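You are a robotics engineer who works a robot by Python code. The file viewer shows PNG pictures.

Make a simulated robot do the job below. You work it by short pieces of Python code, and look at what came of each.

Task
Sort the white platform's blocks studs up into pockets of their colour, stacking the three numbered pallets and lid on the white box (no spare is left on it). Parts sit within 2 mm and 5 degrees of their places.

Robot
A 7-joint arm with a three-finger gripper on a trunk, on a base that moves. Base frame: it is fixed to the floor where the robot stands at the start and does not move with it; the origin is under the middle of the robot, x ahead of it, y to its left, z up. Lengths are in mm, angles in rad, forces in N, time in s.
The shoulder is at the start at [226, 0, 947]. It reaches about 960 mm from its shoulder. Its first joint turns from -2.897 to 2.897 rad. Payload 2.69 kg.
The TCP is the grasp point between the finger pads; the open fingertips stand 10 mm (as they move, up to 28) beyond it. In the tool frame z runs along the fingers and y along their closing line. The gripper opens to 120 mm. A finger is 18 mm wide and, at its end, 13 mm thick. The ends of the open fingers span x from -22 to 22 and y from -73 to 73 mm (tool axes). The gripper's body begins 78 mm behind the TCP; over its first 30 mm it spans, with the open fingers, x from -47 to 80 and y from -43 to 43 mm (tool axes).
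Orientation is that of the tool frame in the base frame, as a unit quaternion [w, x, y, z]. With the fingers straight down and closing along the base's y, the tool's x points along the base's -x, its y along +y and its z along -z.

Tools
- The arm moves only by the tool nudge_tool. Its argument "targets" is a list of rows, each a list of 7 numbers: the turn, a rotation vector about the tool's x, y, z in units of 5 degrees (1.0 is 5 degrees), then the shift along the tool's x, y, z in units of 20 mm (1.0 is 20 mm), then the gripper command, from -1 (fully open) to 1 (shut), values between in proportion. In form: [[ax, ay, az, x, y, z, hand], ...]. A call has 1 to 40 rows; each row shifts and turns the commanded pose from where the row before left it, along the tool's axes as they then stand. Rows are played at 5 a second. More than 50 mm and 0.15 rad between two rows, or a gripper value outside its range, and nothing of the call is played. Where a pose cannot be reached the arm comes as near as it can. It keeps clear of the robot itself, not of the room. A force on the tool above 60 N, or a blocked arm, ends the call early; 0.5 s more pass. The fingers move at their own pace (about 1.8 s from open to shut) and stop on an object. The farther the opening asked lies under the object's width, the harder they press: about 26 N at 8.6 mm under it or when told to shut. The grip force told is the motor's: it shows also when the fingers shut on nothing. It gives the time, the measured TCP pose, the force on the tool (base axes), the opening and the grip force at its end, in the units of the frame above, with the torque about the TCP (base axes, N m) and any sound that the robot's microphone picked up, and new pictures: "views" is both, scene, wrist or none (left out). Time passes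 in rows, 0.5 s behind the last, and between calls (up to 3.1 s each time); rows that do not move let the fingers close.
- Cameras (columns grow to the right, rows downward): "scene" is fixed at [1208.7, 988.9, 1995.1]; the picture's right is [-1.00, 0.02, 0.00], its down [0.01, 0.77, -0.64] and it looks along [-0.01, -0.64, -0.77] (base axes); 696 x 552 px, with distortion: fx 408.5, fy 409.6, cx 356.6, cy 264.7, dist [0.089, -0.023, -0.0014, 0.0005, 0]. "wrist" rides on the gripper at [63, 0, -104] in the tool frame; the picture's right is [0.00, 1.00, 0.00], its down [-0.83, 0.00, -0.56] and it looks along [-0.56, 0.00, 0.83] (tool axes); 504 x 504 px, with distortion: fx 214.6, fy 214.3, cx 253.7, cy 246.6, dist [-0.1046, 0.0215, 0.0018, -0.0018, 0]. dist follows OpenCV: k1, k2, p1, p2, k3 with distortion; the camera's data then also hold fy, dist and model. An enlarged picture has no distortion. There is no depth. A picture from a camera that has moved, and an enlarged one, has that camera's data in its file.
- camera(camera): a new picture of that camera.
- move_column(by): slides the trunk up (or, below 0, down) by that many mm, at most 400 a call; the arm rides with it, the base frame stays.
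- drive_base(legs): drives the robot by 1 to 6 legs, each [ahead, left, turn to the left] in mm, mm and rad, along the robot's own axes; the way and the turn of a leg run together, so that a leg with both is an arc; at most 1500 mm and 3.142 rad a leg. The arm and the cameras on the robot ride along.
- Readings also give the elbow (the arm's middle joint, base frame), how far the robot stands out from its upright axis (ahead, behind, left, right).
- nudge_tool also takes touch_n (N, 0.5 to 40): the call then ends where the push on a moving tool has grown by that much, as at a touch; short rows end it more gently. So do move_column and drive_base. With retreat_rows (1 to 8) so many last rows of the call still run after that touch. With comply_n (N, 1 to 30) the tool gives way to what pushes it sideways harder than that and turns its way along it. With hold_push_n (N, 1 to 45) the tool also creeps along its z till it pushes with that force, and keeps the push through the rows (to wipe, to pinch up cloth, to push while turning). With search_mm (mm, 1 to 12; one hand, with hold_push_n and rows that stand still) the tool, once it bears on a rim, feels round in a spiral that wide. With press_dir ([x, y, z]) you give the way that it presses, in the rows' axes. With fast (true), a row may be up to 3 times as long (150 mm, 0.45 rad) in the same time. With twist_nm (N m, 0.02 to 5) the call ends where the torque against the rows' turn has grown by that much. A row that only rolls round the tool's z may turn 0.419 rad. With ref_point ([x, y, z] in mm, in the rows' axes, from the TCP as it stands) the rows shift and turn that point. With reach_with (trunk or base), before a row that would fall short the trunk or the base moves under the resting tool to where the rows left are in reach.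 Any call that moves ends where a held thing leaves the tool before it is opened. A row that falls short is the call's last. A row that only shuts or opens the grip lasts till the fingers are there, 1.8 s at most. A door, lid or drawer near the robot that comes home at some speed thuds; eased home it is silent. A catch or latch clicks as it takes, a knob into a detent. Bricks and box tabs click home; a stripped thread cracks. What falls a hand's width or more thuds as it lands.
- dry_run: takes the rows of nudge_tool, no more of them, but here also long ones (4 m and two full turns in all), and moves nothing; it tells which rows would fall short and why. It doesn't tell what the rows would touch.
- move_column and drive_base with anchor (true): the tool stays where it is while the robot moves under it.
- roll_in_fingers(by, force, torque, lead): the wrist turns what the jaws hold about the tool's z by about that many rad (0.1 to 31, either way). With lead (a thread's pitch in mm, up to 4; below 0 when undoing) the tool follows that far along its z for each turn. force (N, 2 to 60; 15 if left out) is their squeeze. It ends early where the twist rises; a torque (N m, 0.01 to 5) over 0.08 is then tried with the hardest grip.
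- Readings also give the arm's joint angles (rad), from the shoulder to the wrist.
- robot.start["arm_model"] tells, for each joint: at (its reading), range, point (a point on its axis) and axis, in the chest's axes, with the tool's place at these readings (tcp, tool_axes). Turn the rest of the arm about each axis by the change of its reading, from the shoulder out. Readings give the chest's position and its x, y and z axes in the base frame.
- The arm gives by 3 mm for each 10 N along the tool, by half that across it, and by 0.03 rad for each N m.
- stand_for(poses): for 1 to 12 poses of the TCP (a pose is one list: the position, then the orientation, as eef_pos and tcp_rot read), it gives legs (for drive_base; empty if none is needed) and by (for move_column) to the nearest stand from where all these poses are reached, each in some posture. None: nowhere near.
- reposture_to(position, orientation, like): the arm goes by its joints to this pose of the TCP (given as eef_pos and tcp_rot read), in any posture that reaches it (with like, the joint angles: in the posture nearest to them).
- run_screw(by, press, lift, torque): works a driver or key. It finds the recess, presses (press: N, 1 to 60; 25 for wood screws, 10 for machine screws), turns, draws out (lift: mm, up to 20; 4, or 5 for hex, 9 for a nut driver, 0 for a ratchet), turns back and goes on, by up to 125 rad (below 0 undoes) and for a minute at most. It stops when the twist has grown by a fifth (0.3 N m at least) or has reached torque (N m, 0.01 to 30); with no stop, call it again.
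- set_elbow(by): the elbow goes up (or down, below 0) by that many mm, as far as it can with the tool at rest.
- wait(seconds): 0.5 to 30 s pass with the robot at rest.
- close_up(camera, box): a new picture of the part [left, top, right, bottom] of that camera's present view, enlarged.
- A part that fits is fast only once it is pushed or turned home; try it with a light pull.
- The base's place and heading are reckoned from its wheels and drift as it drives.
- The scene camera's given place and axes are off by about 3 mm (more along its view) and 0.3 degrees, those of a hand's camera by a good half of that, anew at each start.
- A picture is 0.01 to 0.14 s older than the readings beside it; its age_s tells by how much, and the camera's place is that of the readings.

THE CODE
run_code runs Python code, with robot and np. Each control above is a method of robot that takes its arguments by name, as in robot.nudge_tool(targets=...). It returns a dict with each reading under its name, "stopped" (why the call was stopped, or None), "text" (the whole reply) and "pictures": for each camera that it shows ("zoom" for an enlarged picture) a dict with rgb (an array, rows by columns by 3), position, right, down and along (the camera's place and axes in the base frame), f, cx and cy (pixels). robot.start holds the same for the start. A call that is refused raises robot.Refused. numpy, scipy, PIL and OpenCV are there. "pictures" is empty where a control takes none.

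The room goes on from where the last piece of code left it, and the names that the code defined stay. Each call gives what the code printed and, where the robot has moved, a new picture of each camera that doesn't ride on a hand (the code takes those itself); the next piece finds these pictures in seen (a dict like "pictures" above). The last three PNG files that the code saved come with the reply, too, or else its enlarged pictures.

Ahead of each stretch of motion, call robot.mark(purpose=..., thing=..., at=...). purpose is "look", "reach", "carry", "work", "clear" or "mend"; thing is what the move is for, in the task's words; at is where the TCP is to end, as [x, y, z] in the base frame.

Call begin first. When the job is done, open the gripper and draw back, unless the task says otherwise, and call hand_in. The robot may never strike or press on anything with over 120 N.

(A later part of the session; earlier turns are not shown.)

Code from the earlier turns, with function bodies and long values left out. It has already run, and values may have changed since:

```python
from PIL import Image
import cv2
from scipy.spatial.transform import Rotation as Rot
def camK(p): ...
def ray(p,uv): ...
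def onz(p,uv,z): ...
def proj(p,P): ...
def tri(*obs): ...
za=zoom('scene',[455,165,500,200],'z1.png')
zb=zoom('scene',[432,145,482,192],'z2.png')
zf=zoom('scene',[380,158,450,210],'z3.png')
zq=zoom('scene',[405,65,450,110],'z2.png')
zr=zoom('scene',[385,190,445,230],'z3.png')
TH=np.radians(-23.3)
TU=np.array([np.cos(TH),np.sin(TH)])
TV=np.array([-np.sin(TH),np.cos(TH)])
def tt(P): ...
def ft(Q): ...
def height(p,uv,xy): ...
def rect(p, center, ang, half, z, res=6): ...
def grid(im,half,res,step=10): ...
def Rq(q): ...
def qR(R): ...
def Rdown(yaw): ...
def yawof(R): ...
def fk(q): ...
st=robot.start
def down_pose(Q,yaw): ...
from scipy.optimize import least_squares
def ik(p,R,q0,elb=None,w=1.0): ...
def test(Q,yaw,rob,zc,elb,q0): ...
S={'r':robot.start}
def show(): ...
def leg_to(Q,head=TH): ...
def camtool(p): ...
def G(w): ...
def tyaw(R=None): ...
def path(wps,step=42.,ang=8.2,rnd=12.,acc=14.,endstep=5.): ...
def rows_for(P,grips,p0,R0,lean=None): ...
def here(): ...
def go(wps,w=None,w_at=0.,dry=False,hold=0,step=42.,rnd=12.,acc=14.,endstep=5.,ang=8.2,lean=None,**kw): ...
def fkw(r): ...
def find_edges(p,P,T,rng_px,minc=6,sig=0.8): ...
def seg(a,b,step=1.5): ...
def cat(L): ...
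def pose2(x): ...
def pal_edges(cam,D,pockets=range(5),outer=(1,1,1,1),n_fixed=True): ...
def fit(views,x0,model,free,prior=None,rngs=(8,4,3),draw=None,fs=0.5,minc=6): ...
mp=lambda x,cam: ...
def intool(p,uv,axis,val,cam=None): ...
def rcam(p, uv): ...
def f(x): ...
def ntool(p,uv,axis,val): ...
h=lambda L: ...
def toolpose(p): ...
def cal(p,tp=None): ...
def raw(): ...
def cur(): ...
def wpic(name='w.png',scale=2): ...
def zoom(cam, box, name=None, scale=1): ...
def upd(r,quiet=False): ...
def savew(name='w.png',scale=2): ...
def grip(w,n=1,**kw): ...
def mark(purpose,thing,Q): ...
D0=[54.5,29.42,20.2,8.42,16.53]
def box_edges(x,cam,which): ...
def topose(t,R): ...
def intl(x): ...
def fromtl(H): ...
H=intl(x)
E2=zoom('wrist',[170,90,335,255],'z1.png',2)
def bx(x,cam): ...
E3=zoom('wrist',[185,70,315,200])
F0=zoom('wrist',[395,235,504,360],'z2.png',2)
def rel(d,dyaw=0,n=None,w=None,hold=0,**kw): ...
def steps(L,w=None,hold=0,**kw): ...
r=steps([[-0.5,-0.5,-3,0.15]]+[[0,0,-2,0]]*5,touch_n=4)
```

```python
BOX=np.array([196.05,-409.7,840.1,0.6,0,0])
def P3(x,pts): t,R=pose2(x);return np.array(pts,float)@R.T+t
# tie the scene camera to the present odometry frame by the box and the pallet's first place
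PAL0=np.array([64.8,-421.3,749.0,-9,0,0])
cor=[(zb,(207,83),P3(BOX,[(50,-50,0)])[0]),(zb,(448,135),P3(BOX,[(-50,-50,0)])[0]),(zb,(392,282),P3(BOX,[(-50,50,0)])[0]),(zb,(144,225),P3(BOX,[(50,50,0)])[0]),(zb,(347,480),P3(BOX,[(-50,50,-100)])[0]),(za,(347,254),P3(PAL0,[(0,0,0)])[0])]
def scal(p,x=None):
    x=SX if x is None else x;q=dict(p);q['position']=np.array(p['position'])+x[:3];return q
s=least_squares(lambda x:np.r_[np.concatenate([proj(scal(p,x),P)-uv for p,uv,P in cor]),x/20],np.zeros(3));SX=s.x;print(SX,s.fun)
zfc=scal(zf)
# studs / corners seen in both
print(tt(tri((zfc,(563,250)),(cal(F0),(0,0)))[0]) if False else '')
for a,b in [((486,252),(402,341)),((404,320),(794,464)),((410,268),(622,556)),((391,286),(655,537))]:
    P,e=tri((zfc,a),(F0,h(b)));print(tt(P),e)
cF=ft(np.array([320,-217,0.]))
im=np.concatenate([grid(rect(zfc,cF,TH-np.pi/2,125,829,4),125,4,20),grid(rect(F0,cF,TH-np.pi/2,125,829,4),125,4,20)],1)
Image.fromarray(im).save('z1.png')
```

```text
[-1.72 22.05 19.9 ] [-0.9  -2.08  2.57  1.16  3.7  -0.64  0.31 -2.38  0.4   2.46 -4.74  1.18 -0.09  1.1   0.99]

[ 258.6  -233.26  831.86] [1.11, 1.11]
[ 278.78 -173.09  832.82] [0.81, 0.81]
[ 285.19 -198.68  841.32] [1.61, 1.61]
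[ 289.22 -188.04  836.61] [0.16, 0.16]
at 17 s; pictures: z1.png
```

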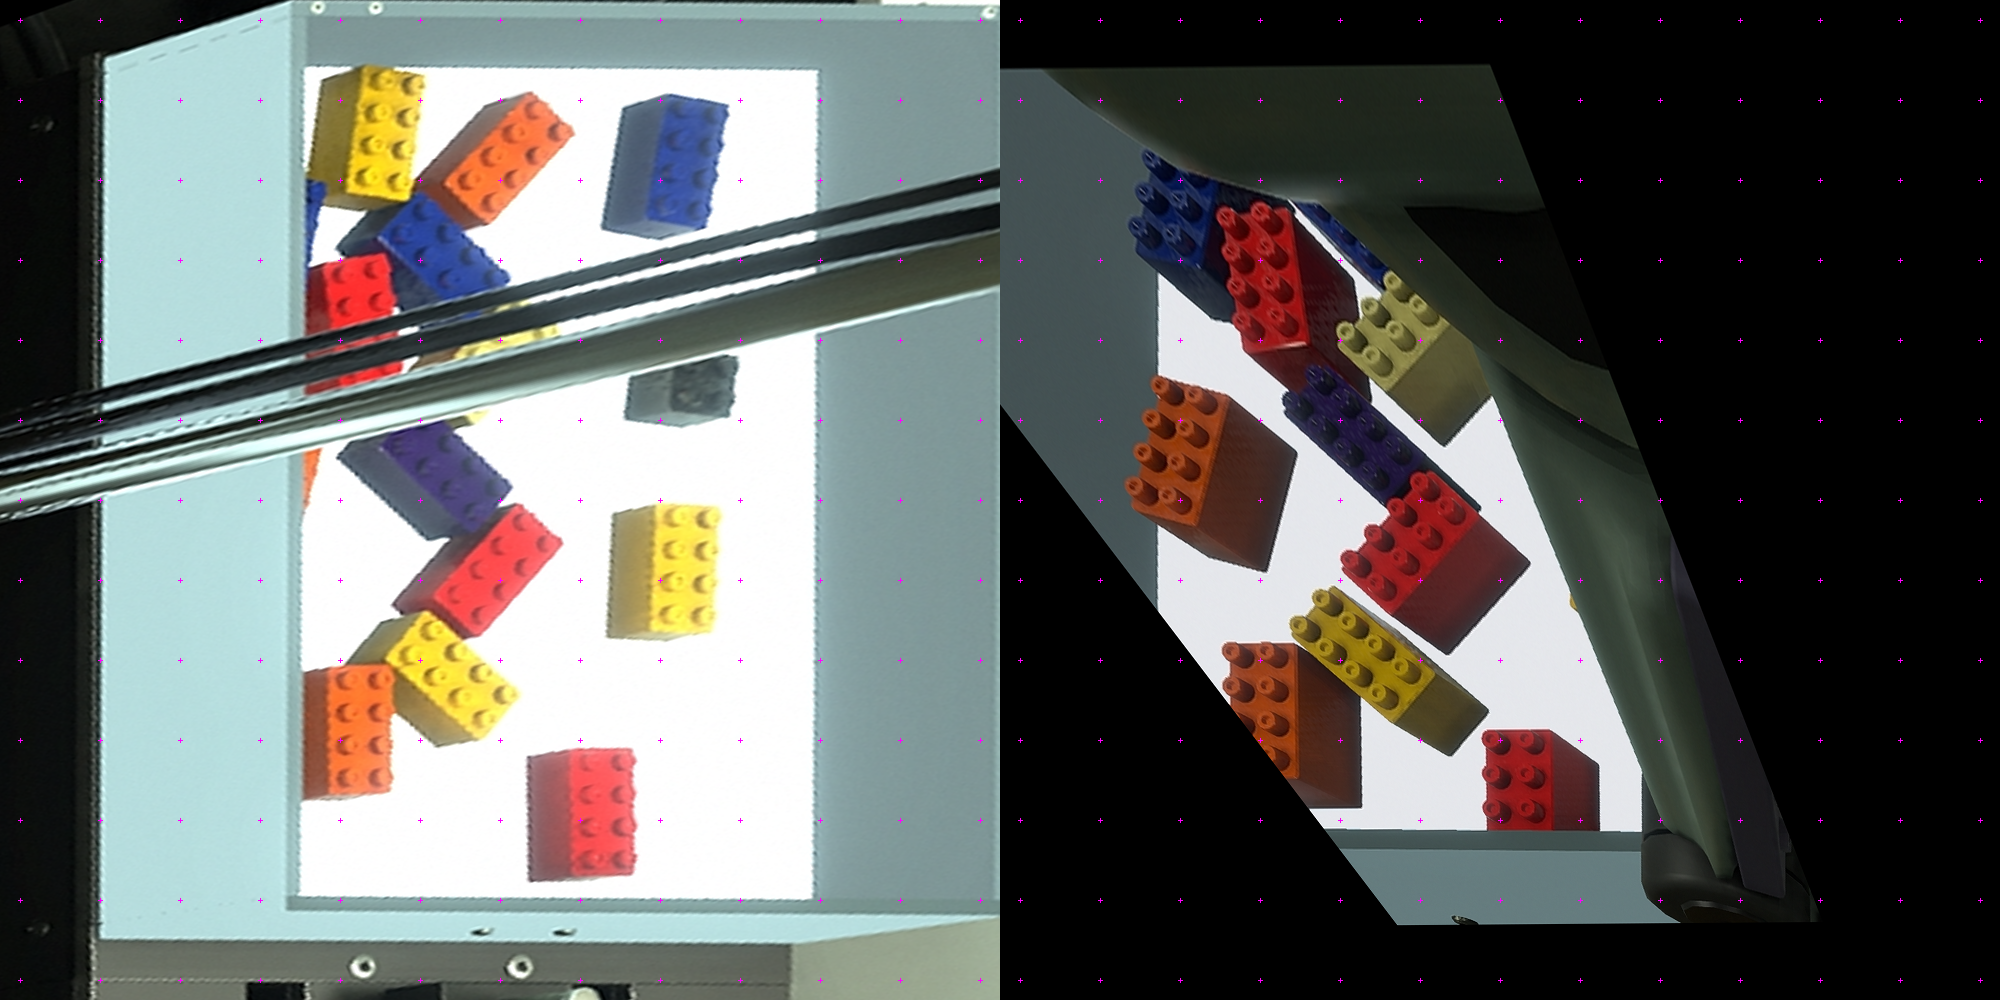

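```python
s=least_squares(lambda x:np.r_[np.concatenate([proj(scal(p,x),P)-uv for p,uv,P in cor]),x/1.5],np.zeros(3));SX=s.x;print(SX,s.fun)
zfc=scal(zf)
for a,b in [((486,252),(402,341)),((404,320),(794,464))]:
    P,e=tri((zfc,a),(F0,h(b)));print(tt(P),e)
for zz in (821,823,825): print(zz,'plat far corners',tt(onz(zfc,[(172,88),(602,194)],zz))[:,:2].tolist(),'left foot',tt(onz(F0,h([(1000,520),(625,855)]),zz))[:,:2].tolist())
for zz in (858,861,864,867): print(zz,'rim inner',tt(onz(zfc,[(178,29),(630,137),(528,367),(55,244)],zz))[:,:2].round(1).tolist(),'wrist front inner',tt(onz(F0,h([(330,175),(1000,183)]),zz))[:,:2].round(1).tolist())
pb=onz(scal(zr),(214,350),740);print('pole',tt(pb))
for zz in (1180,1190,1200): print(zz,'lens',tt(onz(scal(zq),(325,437),zz)),'cam top',tt(onz(scal(zq),(373,78),zz+104)))
zw=zoom('scene',[445,90,505,140],'z1.png')
wp=fkw(S['r']);pw=wp[0]-235.4*wp[1][:,2]
im=zw['rgb'].copy();zc_=scal(zw)
for rr in (40,):
    for a in np.linspace(0,6.28,60):
        el=np.array(S['r']['elbow']);d=pw-el;d[2]=0;d/=np.linalg.norm(d);n=np.array([-d[1],d[0],0])
        for s_ in(-45,45): cv2.circle(im,tuple(int(v) for v in proj(zc_,pw+s_*n+rr*(np.cos(a)*d+np.sin(a)*np.array([0,0,1])))),1,(255,0,0),-1)
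Image.fromarray(im).save('z1.png')
```

```text
[-7.66  3.66  5.62] [-2.73 -4.53  3.63 -0.66  4.12 -0.74 -2.32 -3.19  0.24  4.74 -1.29  3.28 -5.11  2.44  3.75]
[ 257.56 -234.25  832.54] [1.43, 1.43]
[ 277.46 -174.69  833.62] [1.15, 1.15]
821 plat far corners [[426.6427395962137, -306.61312368602415], [221.1827963927363, -306.7875233407255]] left foot [[303.84053093868584, -114.66377474100454], [390.98033225997654, -114.59174300376446]]
823 plat far corners [[425.93366040614427, -304.0367052170832], [220.8220376446422, -304.2108092084848]] left foot [[301.5369234996941, -118.65755965493192], [387.4863900854551, -118.58651187539654]]
825 plat far corners [[425.2245812160748, -301.4602867481425], [220.46127889654798, -301.6340950762439]] left foot [[299.2333160607024, -122.6513445688594], [383.9924479109335, -122.58128074702873]]
858 rim inner [[425.0, -301.4], [213.3, -302.8], [213.7, -135.5], [425.5, -135.9]] wrist front inner [[215.9, -283.7], [216.3, -222.7]]
861 rim inner [[423.9, -297.4], [212.8, -298.8], [213.1, -131.9], [424.4, -132.3]] wrist front inner [[213.7, -287.1], [214.1, -227.7]]
864 rim inner [[422.8, -293.5], [212.2, -294.8], [212.6, -128.4], [423.3, -128.8]] wrist front inner [[211.4, -290.5], [211.9, -232.8]]
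867 rim inner [[421.7, -289.5], [211.7, -290.9], [212.1, -124.8], [422.2, -125.2]] wrist front inner [[209.2, -293.9], [209.6, -237.8]]
pole [314.01 -77.49 740.  ]
1180 lens [ 325.24 -247.9  1180.  ] cam top [ 327.99 -259.19 1284.  ]
1190 lens [ 321.38 -230.1  1190.  ] cam top [ 323.53 -238.64 1294.  ]
1200 lens [ 317.52 -212.3  1200.  ] cam top [ 319.07 -218.1  1304.  ]
at 17 s; pictures: z1.png
```

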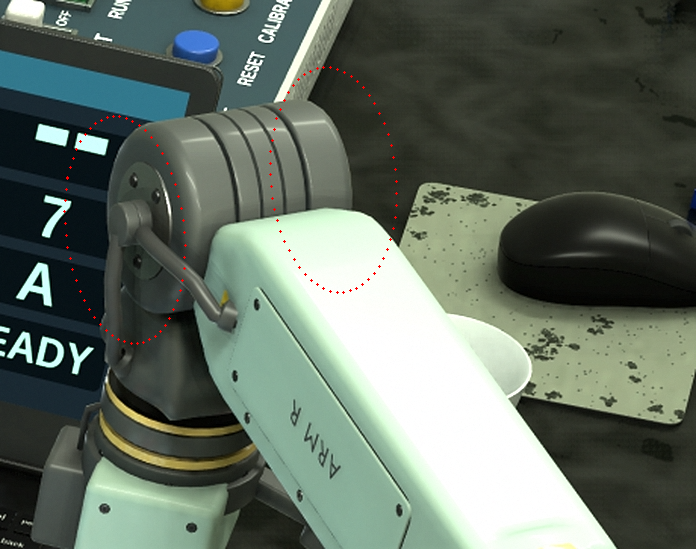

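```python
mark('clear','pallet 1',[196.5,-410,880])
r=grip(120)
C4=zoom('wrist',[130,120,380,370])
PAL,q=fit([C4],list(fromtl(H))+D0,mp,[0,1,2,3,4,5],rngs=(6,3,2));print(PAL,q)
mark('reach','red block',[243,-240,910])
p=here()
r=go([[p[0],p[1],890,-179.6],[205,-385,910,-179.6],[243,-240,910,-179.6]],rnd=10)
savew()
F1=zoom('wrist',[160,130,400,370],'z1.png',2)
```

```text
t 17.9 stop None | T [ 196.  -409.7  851.9] yaw -179.21 tilt [0.11 0.15] | w 119.9 gf 0.0 F [-0.4, -0.6, -0.4] | elbow [ -56. -159. 1038.] q [-1.208, 1.799, 1.321, 2.04, 1.255, 1.684, 2.243] chest z 946.3
[ 195.5  -409.95  843.36    0.67   -0.01    0.07   54.5    29.42   20.2     8.42   16.53] (238, 0.1, 1.0)
t 20.1 stop None | T [ 243.9 -238.9  909.2] yaw -179.80 tilt [-0.12 -0.25] | w 119.9 gf 0.0 F [-0.2, -0.2, -0.2] | elbow [ -94. -145. 1053.] q [-1.319, 1.848, 1.319, 1.613, 1.271, 1.801, 2.77] chest z 946.6
at 20 s; pictures: scene, w.png, z1.png
```

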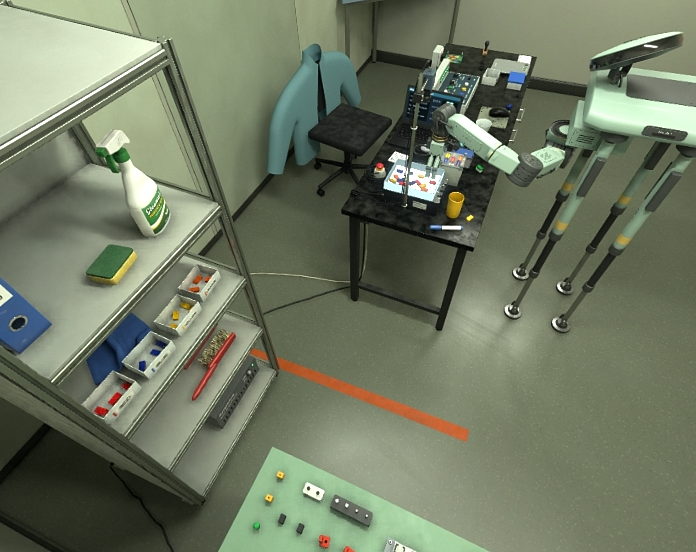

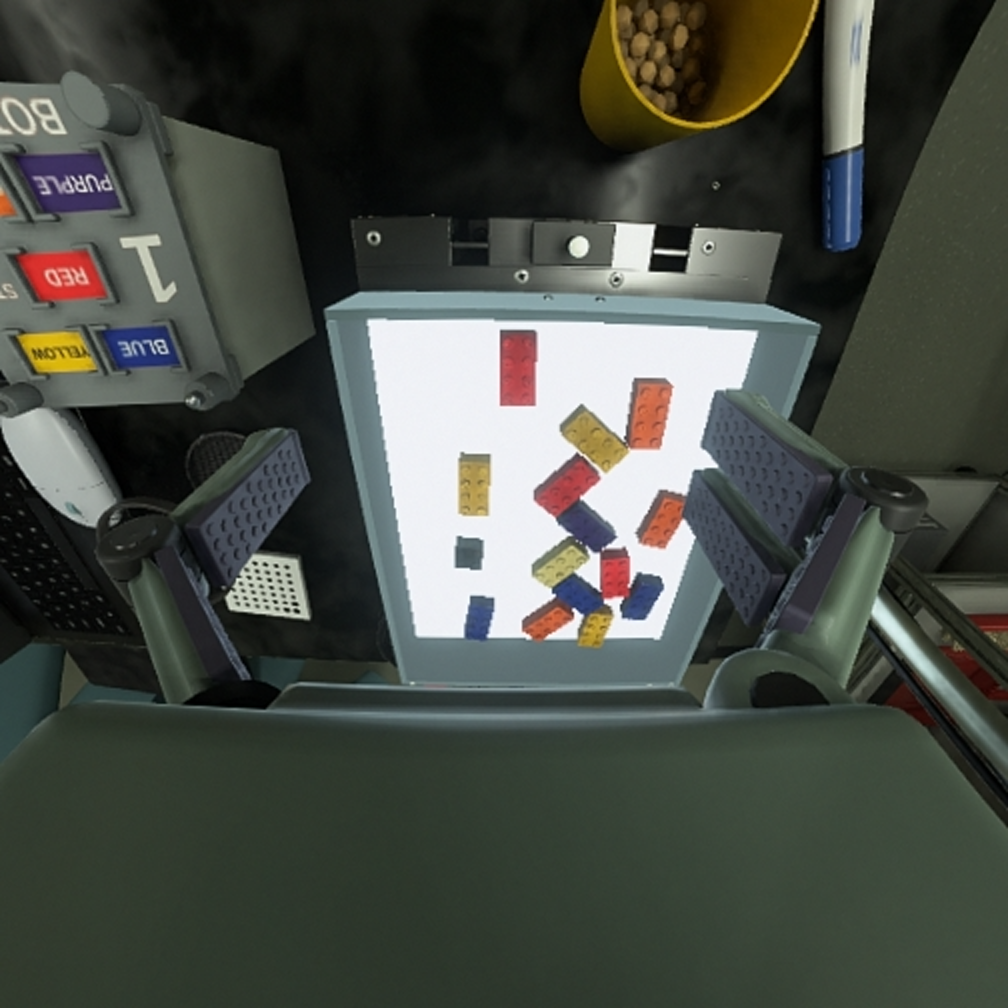

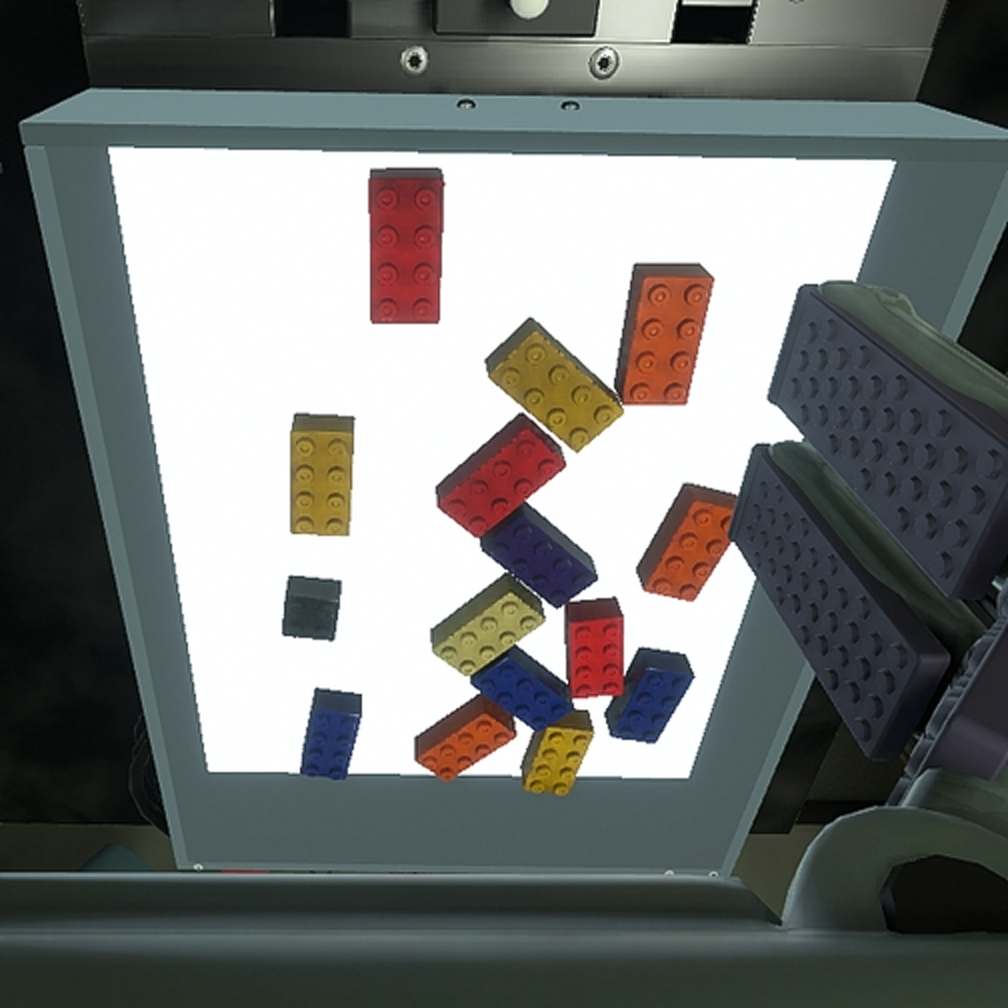

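```python
def blk_edges(x,cam,L=31.8,W=15.8,Hh=9.6,only=None):
    a,b=L/2,W/2;C=np.array([(a,b),(-a,b),(-a,-b),(a,-b)]);N=np.array([(0,1),(-1,0),(0,-1),(1,0)]);o=[]
    def sg(A,B,n):
        A=np.array(A,float);B=np.array(B,float);return A+np.linspace(.08,.92,n)[:,None]*(B-A),np.tile((B-A)/np.linalg.norm(B-A),(n,1))
    vis=[(cam[:2]-C[i])@N[i]>0 for i in range(4)]
    for i in range(4):
        A,B=C[i],C[(i+1)%4];n=int(np.linalg.norm(A-B)/1.2)
        if vis[i]:
            o.append(sg((*A,0),(*B,0),n))
            if (cam[:2]-C[i])@N[i]>0.25*cam[2]: o.append(sg((*A,Hh),(*B,Hh),n//2))
        else: o.append(sg((*A,Hh),(*B,Hh),n))
        if vis[i]!=vis[i-1]: o.append(sg((*A,0),(*A,Hh),5))
    return cat(o)
ZP=823.5
ini={'R1':((406,247),(406,175),(406,320)),'O2':((664,340),(674,277),(655,403)),'Y3':((556,388),(510,352),(602,431)),'R3':((502,483),(458,515),(548,450)),'P':((541,562),(502,530),(578,592)),
'C':((490,634),(452,657),(530,608)),'R2':((596,655),(594,615),(598,697)),'O3':((692,550),(716,503),(668,594)),'B3':((655,702),(670,668),(637,738)),'B2':((525,695),(490,672),(558,722)),
'O1':((465,745),(430,768),(502,723)),'Y2':((557,762),(570,728),(545,793)),'Y1':((321,483),(322,432),(320,533)),'B1':((332,742),(337,706),(325,776)),'G':((311,615),(313,595),(309,638))}
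F1b=zoom('wrist',[215,150,350,285]);F1c=zoom('wrist',[215,225,350,360])
BL={}
for k,(c,a,b) in ini.items():
    c,a,b=tt(onz(F1,h([c,a,b]),ZP+9.6));c=(a+b)/2;yaw=np.degrees(np.arctan2(*(b-a)[1::-1]))
    m=(lambda x,cam:blk_edges(x,cam,15.8)) if k=='G' else blk_edges
    x,q=fit([F1b,F1c],[c[0],c[1],ZP,yaw,0,0],m,[0,1,3],rngs=(8,4,3),minc=10);BL[k]=x
    print(k,x[:4],q,'| z free',fit([F1b,F1c],x,m,[0,1,2,3],rngs=(3,),minc=10)[0][:4] if k in('R1','Y1','O2','B1') else '')
for k in ('R1','Y3','O2','O3','R3'): print(k,fit([F1b,F0],BL[k],blk_edges,[0,1,2,3],rngs=(10,5,3),minc=10))
def drawblk(p,name,keys=None,sc=2):
    im=cv2.resize(p['rgb'],None,fx=sc,fy=sc,interpolation=cv2.INTER_CUBIC)
    for k in keys or BL:
        a=7.9 if k=='G' else 15.9
        q=proj(p,P3(BL[k],[(a,7.9,9.6),(-a,7.9,9.6),(-a,-7.9,9.6),(a,-7.9,9.6)]))*sc+(sc-1)/2
        cv2.polylines(im,[np.round(q*8).astype(np.int32)],True,(0,255,0),1,cv2.LINE_AA,3)
    Image.fromarray(im).save(name)
drawblk(F1b,'z1.png');drawblk(F1c,'z2.png')
print('floor',tt(onz(F1,h([(109,148),(896,160),(690,777),(208,772)]),ZP)))
print('rim',tt(onz(F1,h([(40,146),(1000,163),(722,870),(192,862)]),862)))
```

```text
R1 [ 239.8  -232.96  823.5     0.46] (88, 0.4, 0.85) | z free [ 239.28 -232.98  825.73    0.42]
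O2 [ 260.5  -171.56  823.5     0.41] (106, 0.28, 0.84) | z free [ 259.88 -172.21  825.39    0.47]
Y3 [ 274.4  -195.28  823.5    48.87] (121, 0.24, 0.84) | z free 
R3 [ 300.83 -206.87  823.5   137.51] (214, 0.32, 0.85) | z free 
P [ 326.93 -193.63  823.5    47.46] (177, 0.24, 0.96) | z free 
C [ 354.01 -206.01  823.5   137.09] (165, 0.24, 0.88) | z free 
R2 [ 363.56 -172.75  823.5     8.31] (136, 0.29, 0.93) | z free 
O3 [ 322.61 -151.82  823.5   -14.85] (192, 0.15, 0.85) | z free 
B3 [ 384.51 -152.39  823.5   -11.62] (94, 0.13, 0.97) | z free 
B2 [ 380.25 -193.27  823.5    46.46] (89, 0.23, 0.93) | z free 
O1 [ 405.37 -210.48  823.5   136.62] (106, 0.13, 0.95) | z free 
Y2 [ 411.72 -178.78  823.5    -8.63] (92, 0.23, 0.86) | z free 
Y1 [ 301.11 -254.06  823.5    -3.12] (188, 0.39, 0.83) | z free [ 299.65 -253.85  826.09   -3.26]
B1 [ 404.18 -255.18  823.5   -10.62] (90, 0.32, 0.92) | z free [ 401.18 -254.95  826.2   -10.38]
G [ 348.04 -259.04  823.5    -7.66] (130, 0.27, 1.0) | z free 
R1 (array([ 239.61, -232.96,  824.44,    0.44,    0.  ,    0.  ]), (100, 0.33, 0.93))
Y3 (array([ 273.57, -195.7 ,  824.77,   48.83,    0.  ,    0.  ]), (118, 0.25, 0.86))
O2 (array([ 260.39, -171.69,  823.85,    0.43,    0.  ,    0.  ]), (124, 0.25, 0.8))
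O3 (array([ 321.77, -152.41,  824.76,  -14.84,    0.  ,    0.  ]), (119, 0.23, 0.91))
R3 (array([ 300.32, -207.04,  824.38,  137.63,    0.  ,    0.  ]), (129, 0.24, 0.91))
floor [[ 220.1  -297.64  823.5 ]
 [ 221.54 -126.45  823.5 ]
 [ 431.2  -127.53  823.5 ]
 [ 430.92 -300.35  823.5 ]]
rim [[ 212.17 -297.16  862.  ]
 [ 213.96 -130.44  862.  ]
 [ 426.6  -129.83  862.  ]
 [ 425.05 -297.56  862.  ]]
at 20 s; pictures: z1.png, z2.png
```

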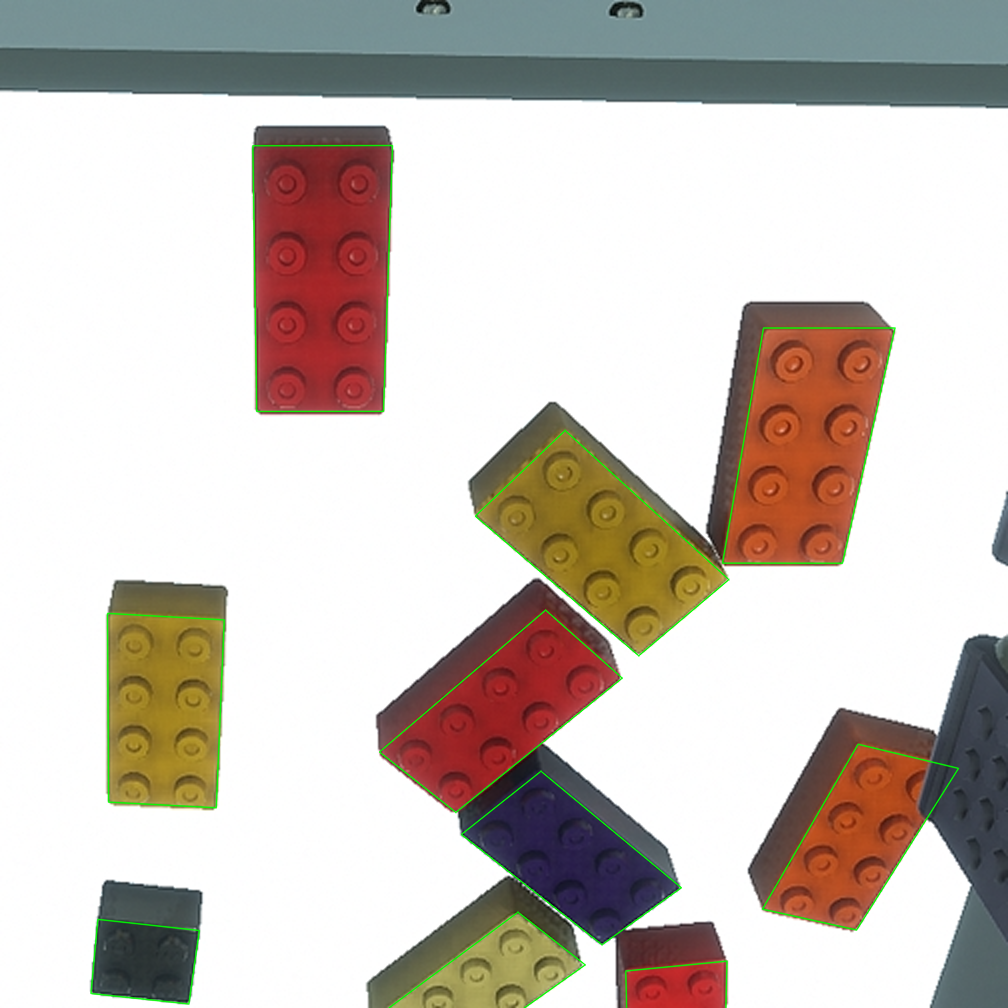

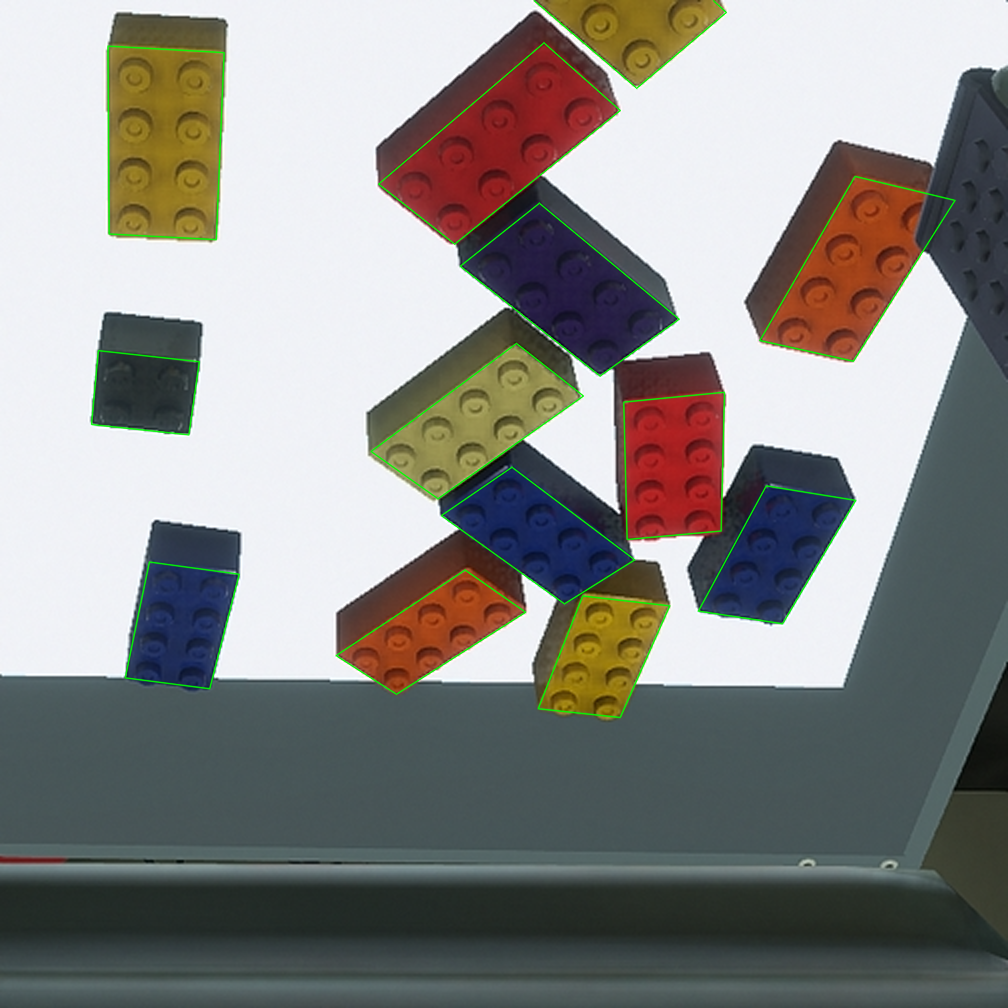

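```python
ZP=824.8
for k in BL:
    m=(lambda x,cam:blk_edges(x,cam,15.8)) if k=='G' else blk_edges
    x=BL[k].copy();c=tt(F1b['position']);x[:2]=c[:2]+(x[:2]-c[:2])*(c[2]-ZP-5)/(c[2]-x[2]-5);x[2]=ZP
    BL[k],q=fit([F1b,F1c],x,m,[0,1,3],rngs=(3,2.5),minc=10)
fl=tt(onz(F1,h([(109,148),(896,160),(690,777),(208,772)]),ZP));print(fl)
WALL=np.array([[214.5,-298.5],[215.5,-128.],[429,-128.5],[428.5,-299.5]])
def rectp(c,yaw,x0,x1,y0,y1):
    a=np.radians(yaw);ex=np.array([np.cos(a),np.sin(a)]);ey=np.array([np.sin(a),-np.cos(a)])
    return np.array([c+x*ex+y*ey for x,y in((x0,y0),(x1,y0),(x1,y1),(x0,y1))])
def bpoly(k,B=None):
    x=(B or BL)[k];a=7.9 if k=='G' else 15.9;return rectp(x[:2],x[3],-a,a,-7.9,7.9)
def sdist(A,B):
    best=-1e9
    for P,Q in((A,B),(B,A)):
        for i in range(4):
            e=P[(i+1)%4]-P[i];n=np.array([e[1],-e[0]])/np.linalg.norm(e)
            if n@(P[i]-P.mean(0))<0:n=-n
            best=max(best,((Q-P[i])@n).min())
    if best<=0: return best
    d=1e9
    for P,Q in((A,B),(B,A)):
        for i in range(4):
            e=P[(i+1)%4]-P[i];t=np.clip((Q-P[i])@e/(e@e),0,1);d=min(d,np.linalg.norm(Q-P[i]-t[:,None]*e,axis=1).min())
    return d
def wdist(A):
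    d=1e9
    for i in range(4):
        e=WALL[(i+1)%4]-WALL[i];n=np.array([e[1],-e[0]])/np.linalg.norm(e)
        if n@(WALL.mean(0)-WALL[i])<0:n=-n
        d=min(d,((A-WALL[i])@n).min())
    return d
def fingers(c,yaw,w): return [rectp(c,yaw,-9,9,-w/2-13,-w/2),rectp(c,yaw,4,22,w/2,w/2+13),rectp(c,yaw,-22,-4,w/2,w/2+13)]
def clearance(k,yaw,off,w,keys,lat=0):
    x=BL[k];a=np.radians(yaw);c=x[:2]+off*np.array([np.cos(a),np.sin(a)])+lat*np.array([np.sin(a),-np.cos(a)]);F=fingers(c,yaw,w)
    o=[(min(wdist(f) for f in F),'wall')]
    for j in keys:
        if j!=k and np.linalg.norm(BL[j][:2]-x[:2])<75: o.append((min(sdist(f,bpoly(j)) for f in F),j))
    return min(o)
def options(k,keys,w=19,ends=True,offs=np.arange(-8,8.1,2)):
    out=[]
    for dy in (0,180):
        yaw=(BL[k][3]+dy+180)%360-180
        b=max((clearance(k,yaw,o,w,keys)[0]-0.05*abs(o),o) for o in offs);c=clearance(k,yaw,b[1],w,keys)
        out.append('W yaw %4.0f off %3.0f: %5.1f %-4s'%(yaw,b[1],c[0],c[1]))
    if ends:
      for dy in (90,270):
        yaw=(BL[k][3]+dy+180)%360-180;c=clearance(k,yaw,0,w+16,keys);out.append('E yaw %4.0f: %5.1f %-4s'%(yaw,c[0],c[1]))
    print('%-3s'%k,' | '.join(out))
for k in BL: options(k,list(BL))
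def drawmap(keys,extra=[],name='z1.png'):
    sc=4.5;im=np.full((1050,860,3),255,np.uint8);T=lambda P:np.round(np.c_[(-120-P[:,1])*sc,(438-P[:,0])*sc]).astype(np.int32)
    col=dict(R=(220,30,30),O=(255,130,20),Y=(240,210,0),P=(90,40,150),C=(230,225,150),B=(30,50,200),G=(70,70,70))
    cv2.polylines(im,[T(WALL)],True,(0,0,0),2)
    for k in keys:
        cv2.fillPoly(im,[T(bpoly(k))],col[k[0]]);cv2.putText(im,k,tuple(T(BL[k][None,:2])[0]-[15,-8]),0,.8,(0,0,0),2)
    for F in extra:
        for f in F: cv2.polylines(im,[T(f)],True,(0,160,0),1)
    Image.fromarray(im).save(name)
drawmap(list(BL))
```

```text
[[ 219.85 -297.22  824.8 ]
 [ 221.27 -127.2   824.8 ]
 [ 429.5  -128.27  824.8 ]
 [ 429.22 -299.91  824.8 ]]
R1  W yaw    0 off   6:   7.9 Y3   | W yaw -180 off   0:   2.4 wall | E yaw   90:  -5.9 wall | E yaw  -90:  -6.1 wall
O2  W yaw    0 off  -8:  -7.5 Y3   | W yaw -180 off   8:   2.2 Y3   | E yaw   90: -11.9 Y3   | E yaw  -90:  -2.1 Y3  
Y3  W yaw   49 off   4:  -9.0 R3   | W yaw -131 off   8:  -9.6 O2   | E yaw  139:  -7.4 O2   | E yaw  -41:   2.4 O2  
R3  W yaw  138 off  -8:  -6.1 P    | W yaw  -42 off  -2:  -4.9 Y3   | E yaw -132: -11.4 Y3   | E yaw   48: -11.1 Y3  
P   W yaw   47 off   8:  -5.3 C    | W yaw -133 off   2:  -5.6 C    | E yaw  137: -11.4 R3   | E yaw  -43: -11.3 R3  
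C   W yaw  137 off  -8:  -6.3 B2   | W yaw  -43 off  -2:  -4.7 B2   | E yaw -133: -10.3 P    | E yaw   47: -10.2 P   
R2  W yaw    8 off  -8:  -8.5 C    | W yaw -172 off   8:  -8.3 B3   | E yaw   98: -15.1 B3   | E yaw  -82:  -8.6 P   
O3  W yaw  -15 off   0:  -1.1 P    | W yaw  165 off  -8:  -1.2 wall | E yaw   75:  -3.5 R2   | E yaw -105:  -4.9 wall
B3  W yaw  -12 off  -8:  -8.0 R2   | W yaw  168 off  -8:  -1.7 Y2   | E yaw   78:  -9.6 Y2   | E yaw -102:  -5.7 R2  
B2  W yaw   46 off   0:  -8.7 O1   | W yaw -134 off  -6:  -8.7 O1   | E yaw  136: -11.7 Y2   | E yaw  -44: -12.1 Y2  
O1  W yaw  137 off   0:  -7.0 Y2   | W yaw  -43 off   2:   1.6 Y2   | E yaw -133: -10.4 Y2   | E yaw   47: -12.3 wall
Y2  W yaw   -8 off   2:  -6.1 B2   | W yaw  172 off   0:  -7.5 B3   | E yaw   82: -14.5 wall | E yaw  -98: -17.3 B2  
Y1  W yaw   -3 off  -8:   8.8 R3   | W yaw  177 off  -4:   8.9 R3   | E yaw   87:   7.7 G    | E yaw  -93:   7.7 G   
B1  W yaw  -10 off  -2:   6.2 O1   | W yaw  170 off   8:   6.2 O1   | E yaw   80:  -8.1 wall | E yaw -100:  -5.8 wall
G   W yaw   -8 off   6:  14.3 wall | W yaw  172 off  -4:  12.8 B1   | E yaw   82:  -0.3 Y1   | E yaw  -98:  -0.3 Y1
at 20 s; pictures: z1.png
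```

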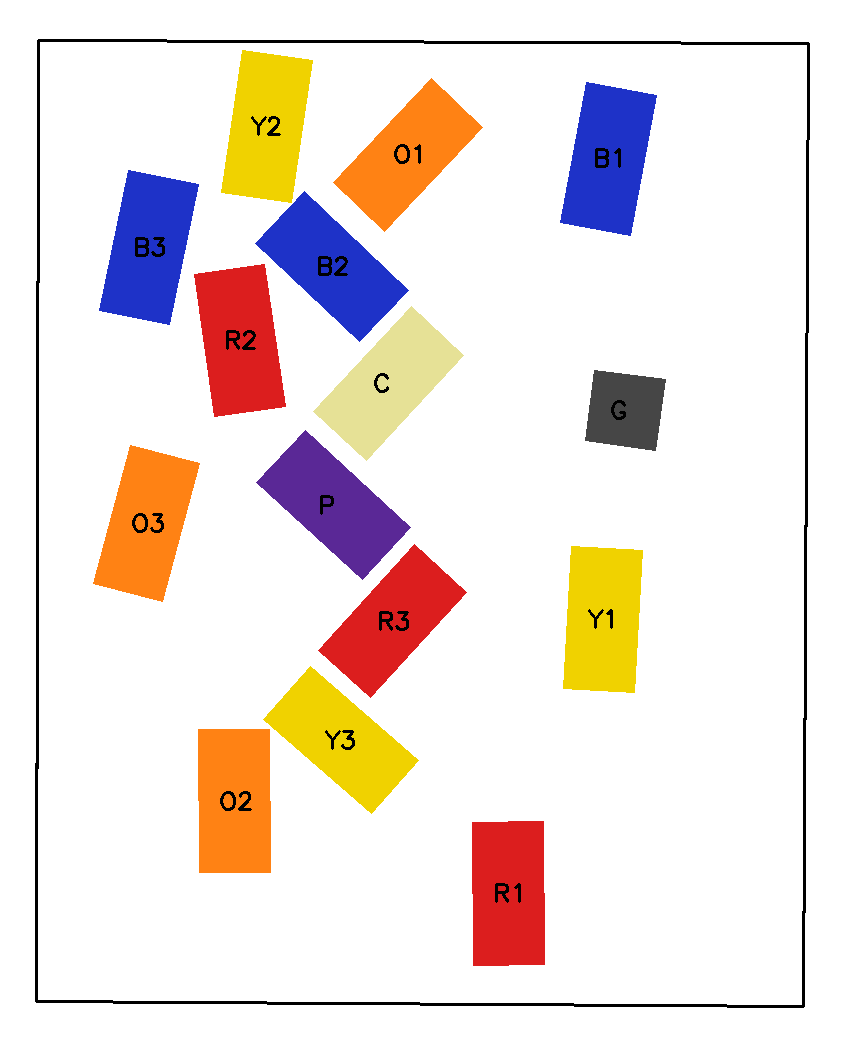

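```python
def ext(w):
    s=np.clip((w/2-18.3)/57.3,-1,1);return 28-57.3*(1-np.sqrt(1-s*s))
LEFT=list(BL)
x=BL['Y3'];yaw=x[3]-90
for off in (-1,0,1):
    print(off,[ (lat,round(clearance('Y3',yaw,off,37,LEFT,lat)[0],1),clearance('Y3',yaw,off,37,LEFT,lat)[1]) for lat in (0,.5,1)])
def gp(k,yaw,off=0,lat=0):
    a=np.radians(yaw);return BL[k][:2]+off*np.array([np.cos(a),np.sin(a)])+lat*np.array([np.sin(a),-np.cos(a)])
c=gp('Y3',yaw,0,0.8)
drawmap(LEFT,[fingers(c,yaw,37)],'z2.png')
tg=[c[0],c[1],ZP+9.6+12+ext(37),yaw];print(tg)
mark('reach','yellow block',[c[0],c[1],ZP+9.6-4+28])
r=go([[262,-215,903,-110],tg],w=37,rnd=25)
savew()
G1=zoom('wrist',[190,150,320,280],'z1.png',2)
```

```text
-1 [(0, np.float64(2.3), 'O2'), (0.5, np.float64(1.9), 'O2'), (1, np.float64(1.6), 'R1')]
0 [(0, np.float64(2.6), 'R1'), (0.5, np.float64(2.1), 'R1'), (1, np.float64(1.6), 'R1')]
1 [(0, np.float64(2.3), 'R3'), (0.5, np.float64(2.0), 'R3'), (1, np.float64(1.6), 'R1')]
[np.float64(273.1130194453329), np.float64(-196.23760312733893), np.float64(874.3996509587972), np.float64(-41.15030905098834)]
t 24.5 stop None | T [ 273.9 -197.6  874.5] yaw -40.94 tilt [ 0.1  -0.13] | w 36.2 gf 0.0 F [0.3, 0.7, -0.2] | elbow [ -85. -157. 1080.] q [-1.293, 1.96, 1.571, 1.475, 1.183, 1.604, 0.52] chest z 945.4
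at 25 s; pictures: scene, z2.png, w.png, z1.png
```

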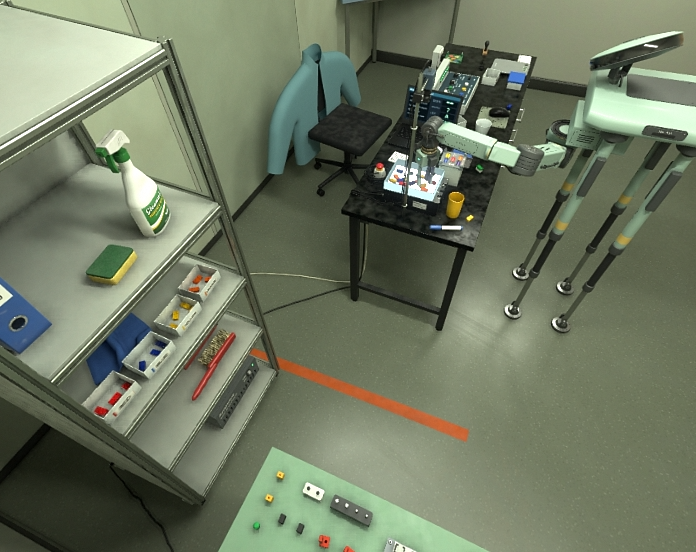

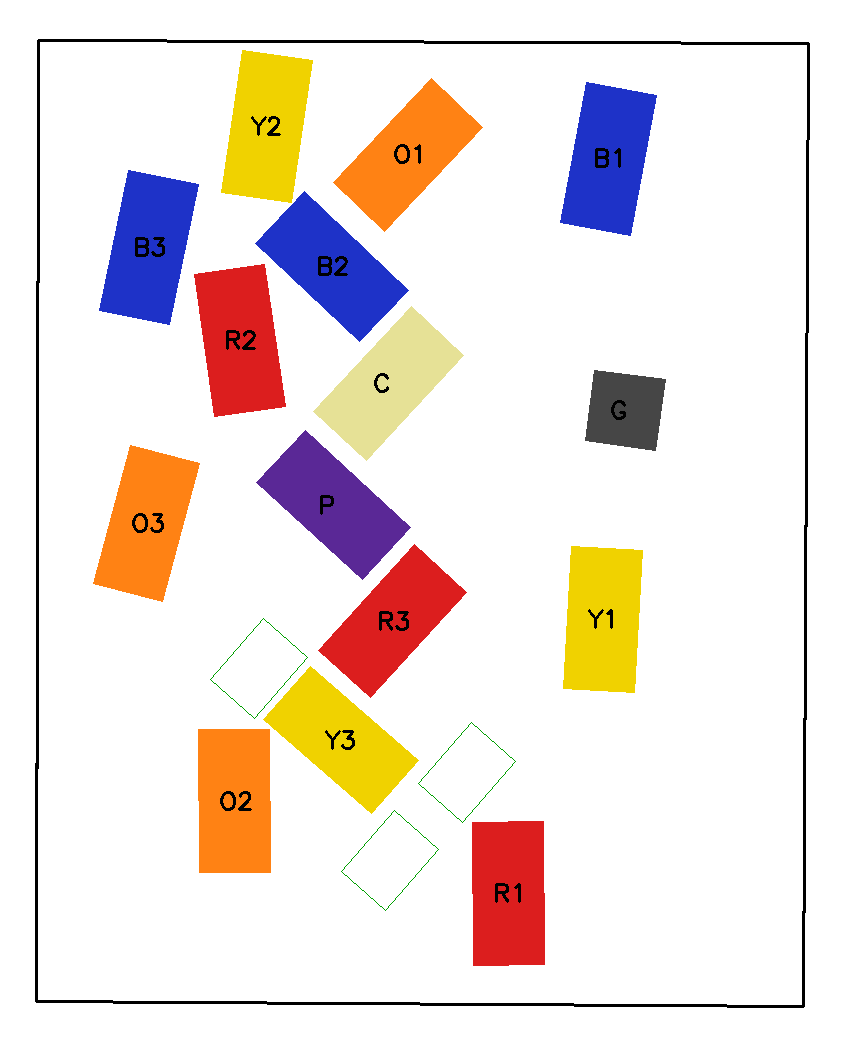

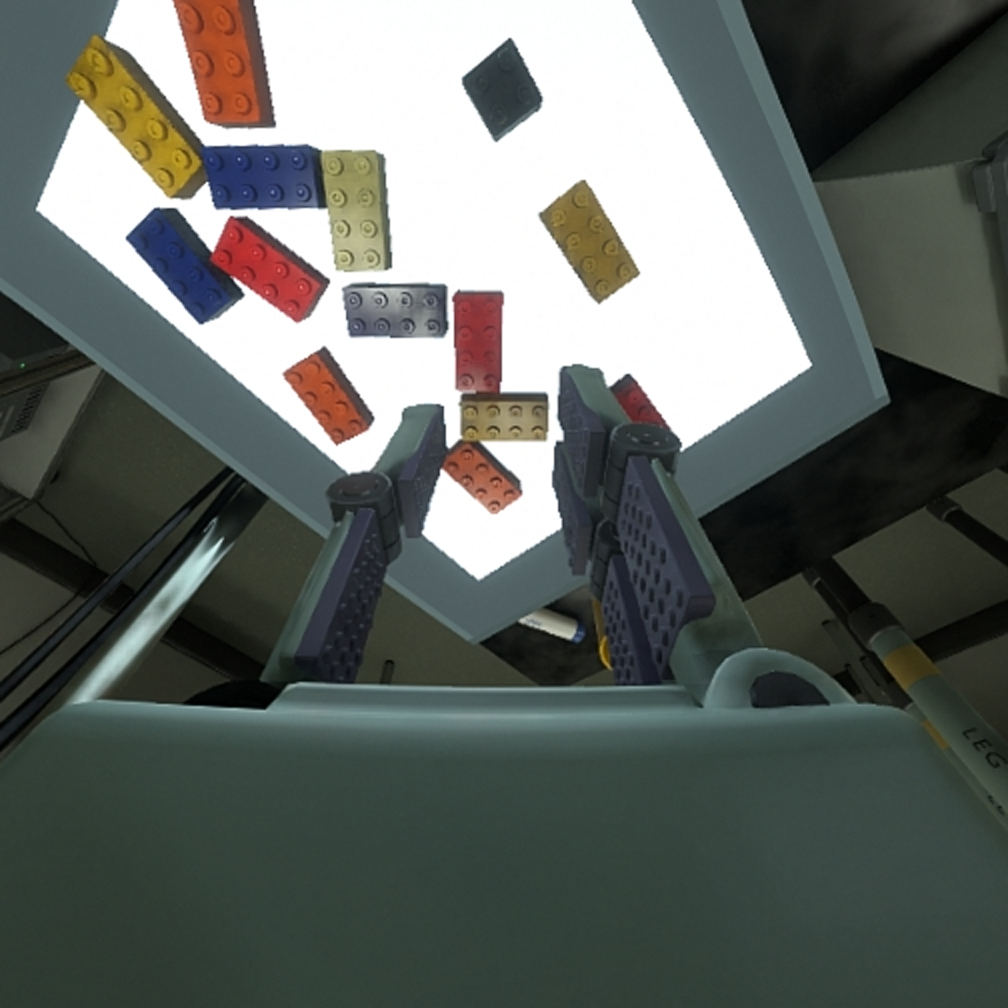

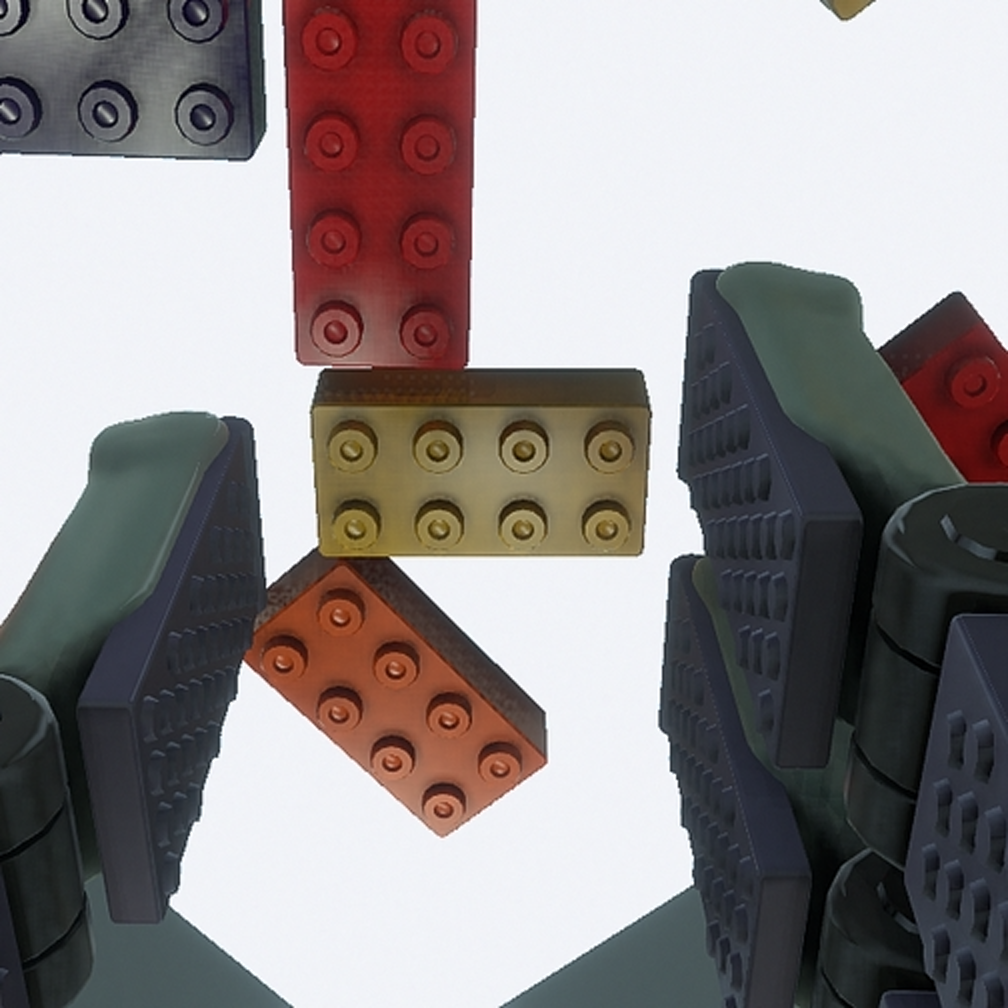

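```python
G1w=zoom('wrist',[60,20,340,300]);G1z=zoom('wrist',[210,165,295,250],'z1.png',2)
for k in ('Y3','R3','P','C','O2','O3','Y1','R2','B3','B2'):
    x,q=fit([G1 if k in('Y3','O2') else G1w],BL[k],blk_edges,[0,1,3],rngs=(25,12,5,3) if k in('Y3','O2') else (12,8,4,3),minc=10);print(k,x[:4],(x-BL[k])[:4],q)
    if k=='Y3': xy3=x
m=lambda x,cam:blk_edges(x,cam,x[6],x[7])
print(fit([G1z],list(xy3)+[31.8,15.8],m,[0,1,2,3,7],rngs=(6,4,3),minc=10))
st=onz(G1,h([(352,451),(437,451),(523,451),(610,451),(355,527),(439,527),(523,527),(607,527)]),ZP+11.3);st=tt(st);print(np.linalg.norm(st[3]-st[0]),np.linalg.norm(st[7]-st[4]),np.linalg.norm(st[:4]-st[4:],axis=1))
print('lip single',ntool(G1,h([(250,420),(266,592)]),0,np.array([8.4,-8.4])[:,None][:,0]),'\ndouble',ntool(G1,h([(693,273),(678,477),(672,560),(659,728)]),0,np.array([21.4,4.4,-4.6,-21.6])))
print('outline',ntool(G1,h([(240,417),(222,418),(180,410),(140,416),(105,427),(92,445),(88,480)]),0,8.0))
```

```text
Y3 [ 270.58 -196.45  824.8    49.18] [-3.06 -0.82  0.    0.34] (88, 0.4, 0.88)
R3 [ 297.68 -207.88  824.8   137.34] [-2.41 -0.77  0.   -0.31] (88, 0.3, 0.97)
P [ 323.44 -194.64  824.8    47.51] [-2.42 -0.62  0.    0.16] (88, 0.25, 1.0)
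C [ 350.95 -207.31  824.8   136.78] [-1.96 -1.06  0.   -0.43] (88, 0.26, 0.8)
O2 [ 257.13 -172.28  824.8     0.33] [-2.95 -0.27  0.   -0.11] (93, 0.34, 0.87)
O3 [ 319.62 -152.72  824.8   -15.08] [-2.11 -0.31  0.   -0.19] (101, 0.12, 0.95)
Y1 [ 298.12 -254.9   824.8    -3.28] [-2.32 -0.95  0.   -0.06] (88, 0.32, 0.85)
R2 [ 360.06 -173.58  824.8     8.26] [-2.39 -0.43  0.   -0.11] (100, 0.15, 0.86)
B3 [ 380.8  -153.26  824.8   -11.86] [-2.31 -0.26  0.   -0.29] (95, 0.19, 0.85)
B2 [ 376.73 -193.95  824.8    46.84] [-2.07 -0.31  0.    0.44] (89, 0.33, 0.87)
Traceback (most recent call last):
  File "code38", line 6, in <module>
    print(fit([G1z],list(xy3)+[31.8,15.8],m,[0,1,2,3,7],rngs=(6,4,3),minc=10))
          ~~~^^^^^^^^^^^^^^^^^^^^^^^^^^^^^^^^^^^^^^^^^^^^^^^^^^^^^^^^^^^^^^^^
  File "code19", line 53, in fit
    s=least_squares(f,x[free],loss='cauchy',f_scale=fs*rg/3);x[free]=s.x
  File "code19", line 50, in f
    P,T=model(xx,cam);o.append((((proj(p,P@R.T+t)-e)*n).sum(1))[ok])
                                  ~~~~~~~~~~~~~~~^~
ValueError: operands could not be broadcast together with shapes (161,2) (101,2)
at 25 s; pictures: z1.png
```

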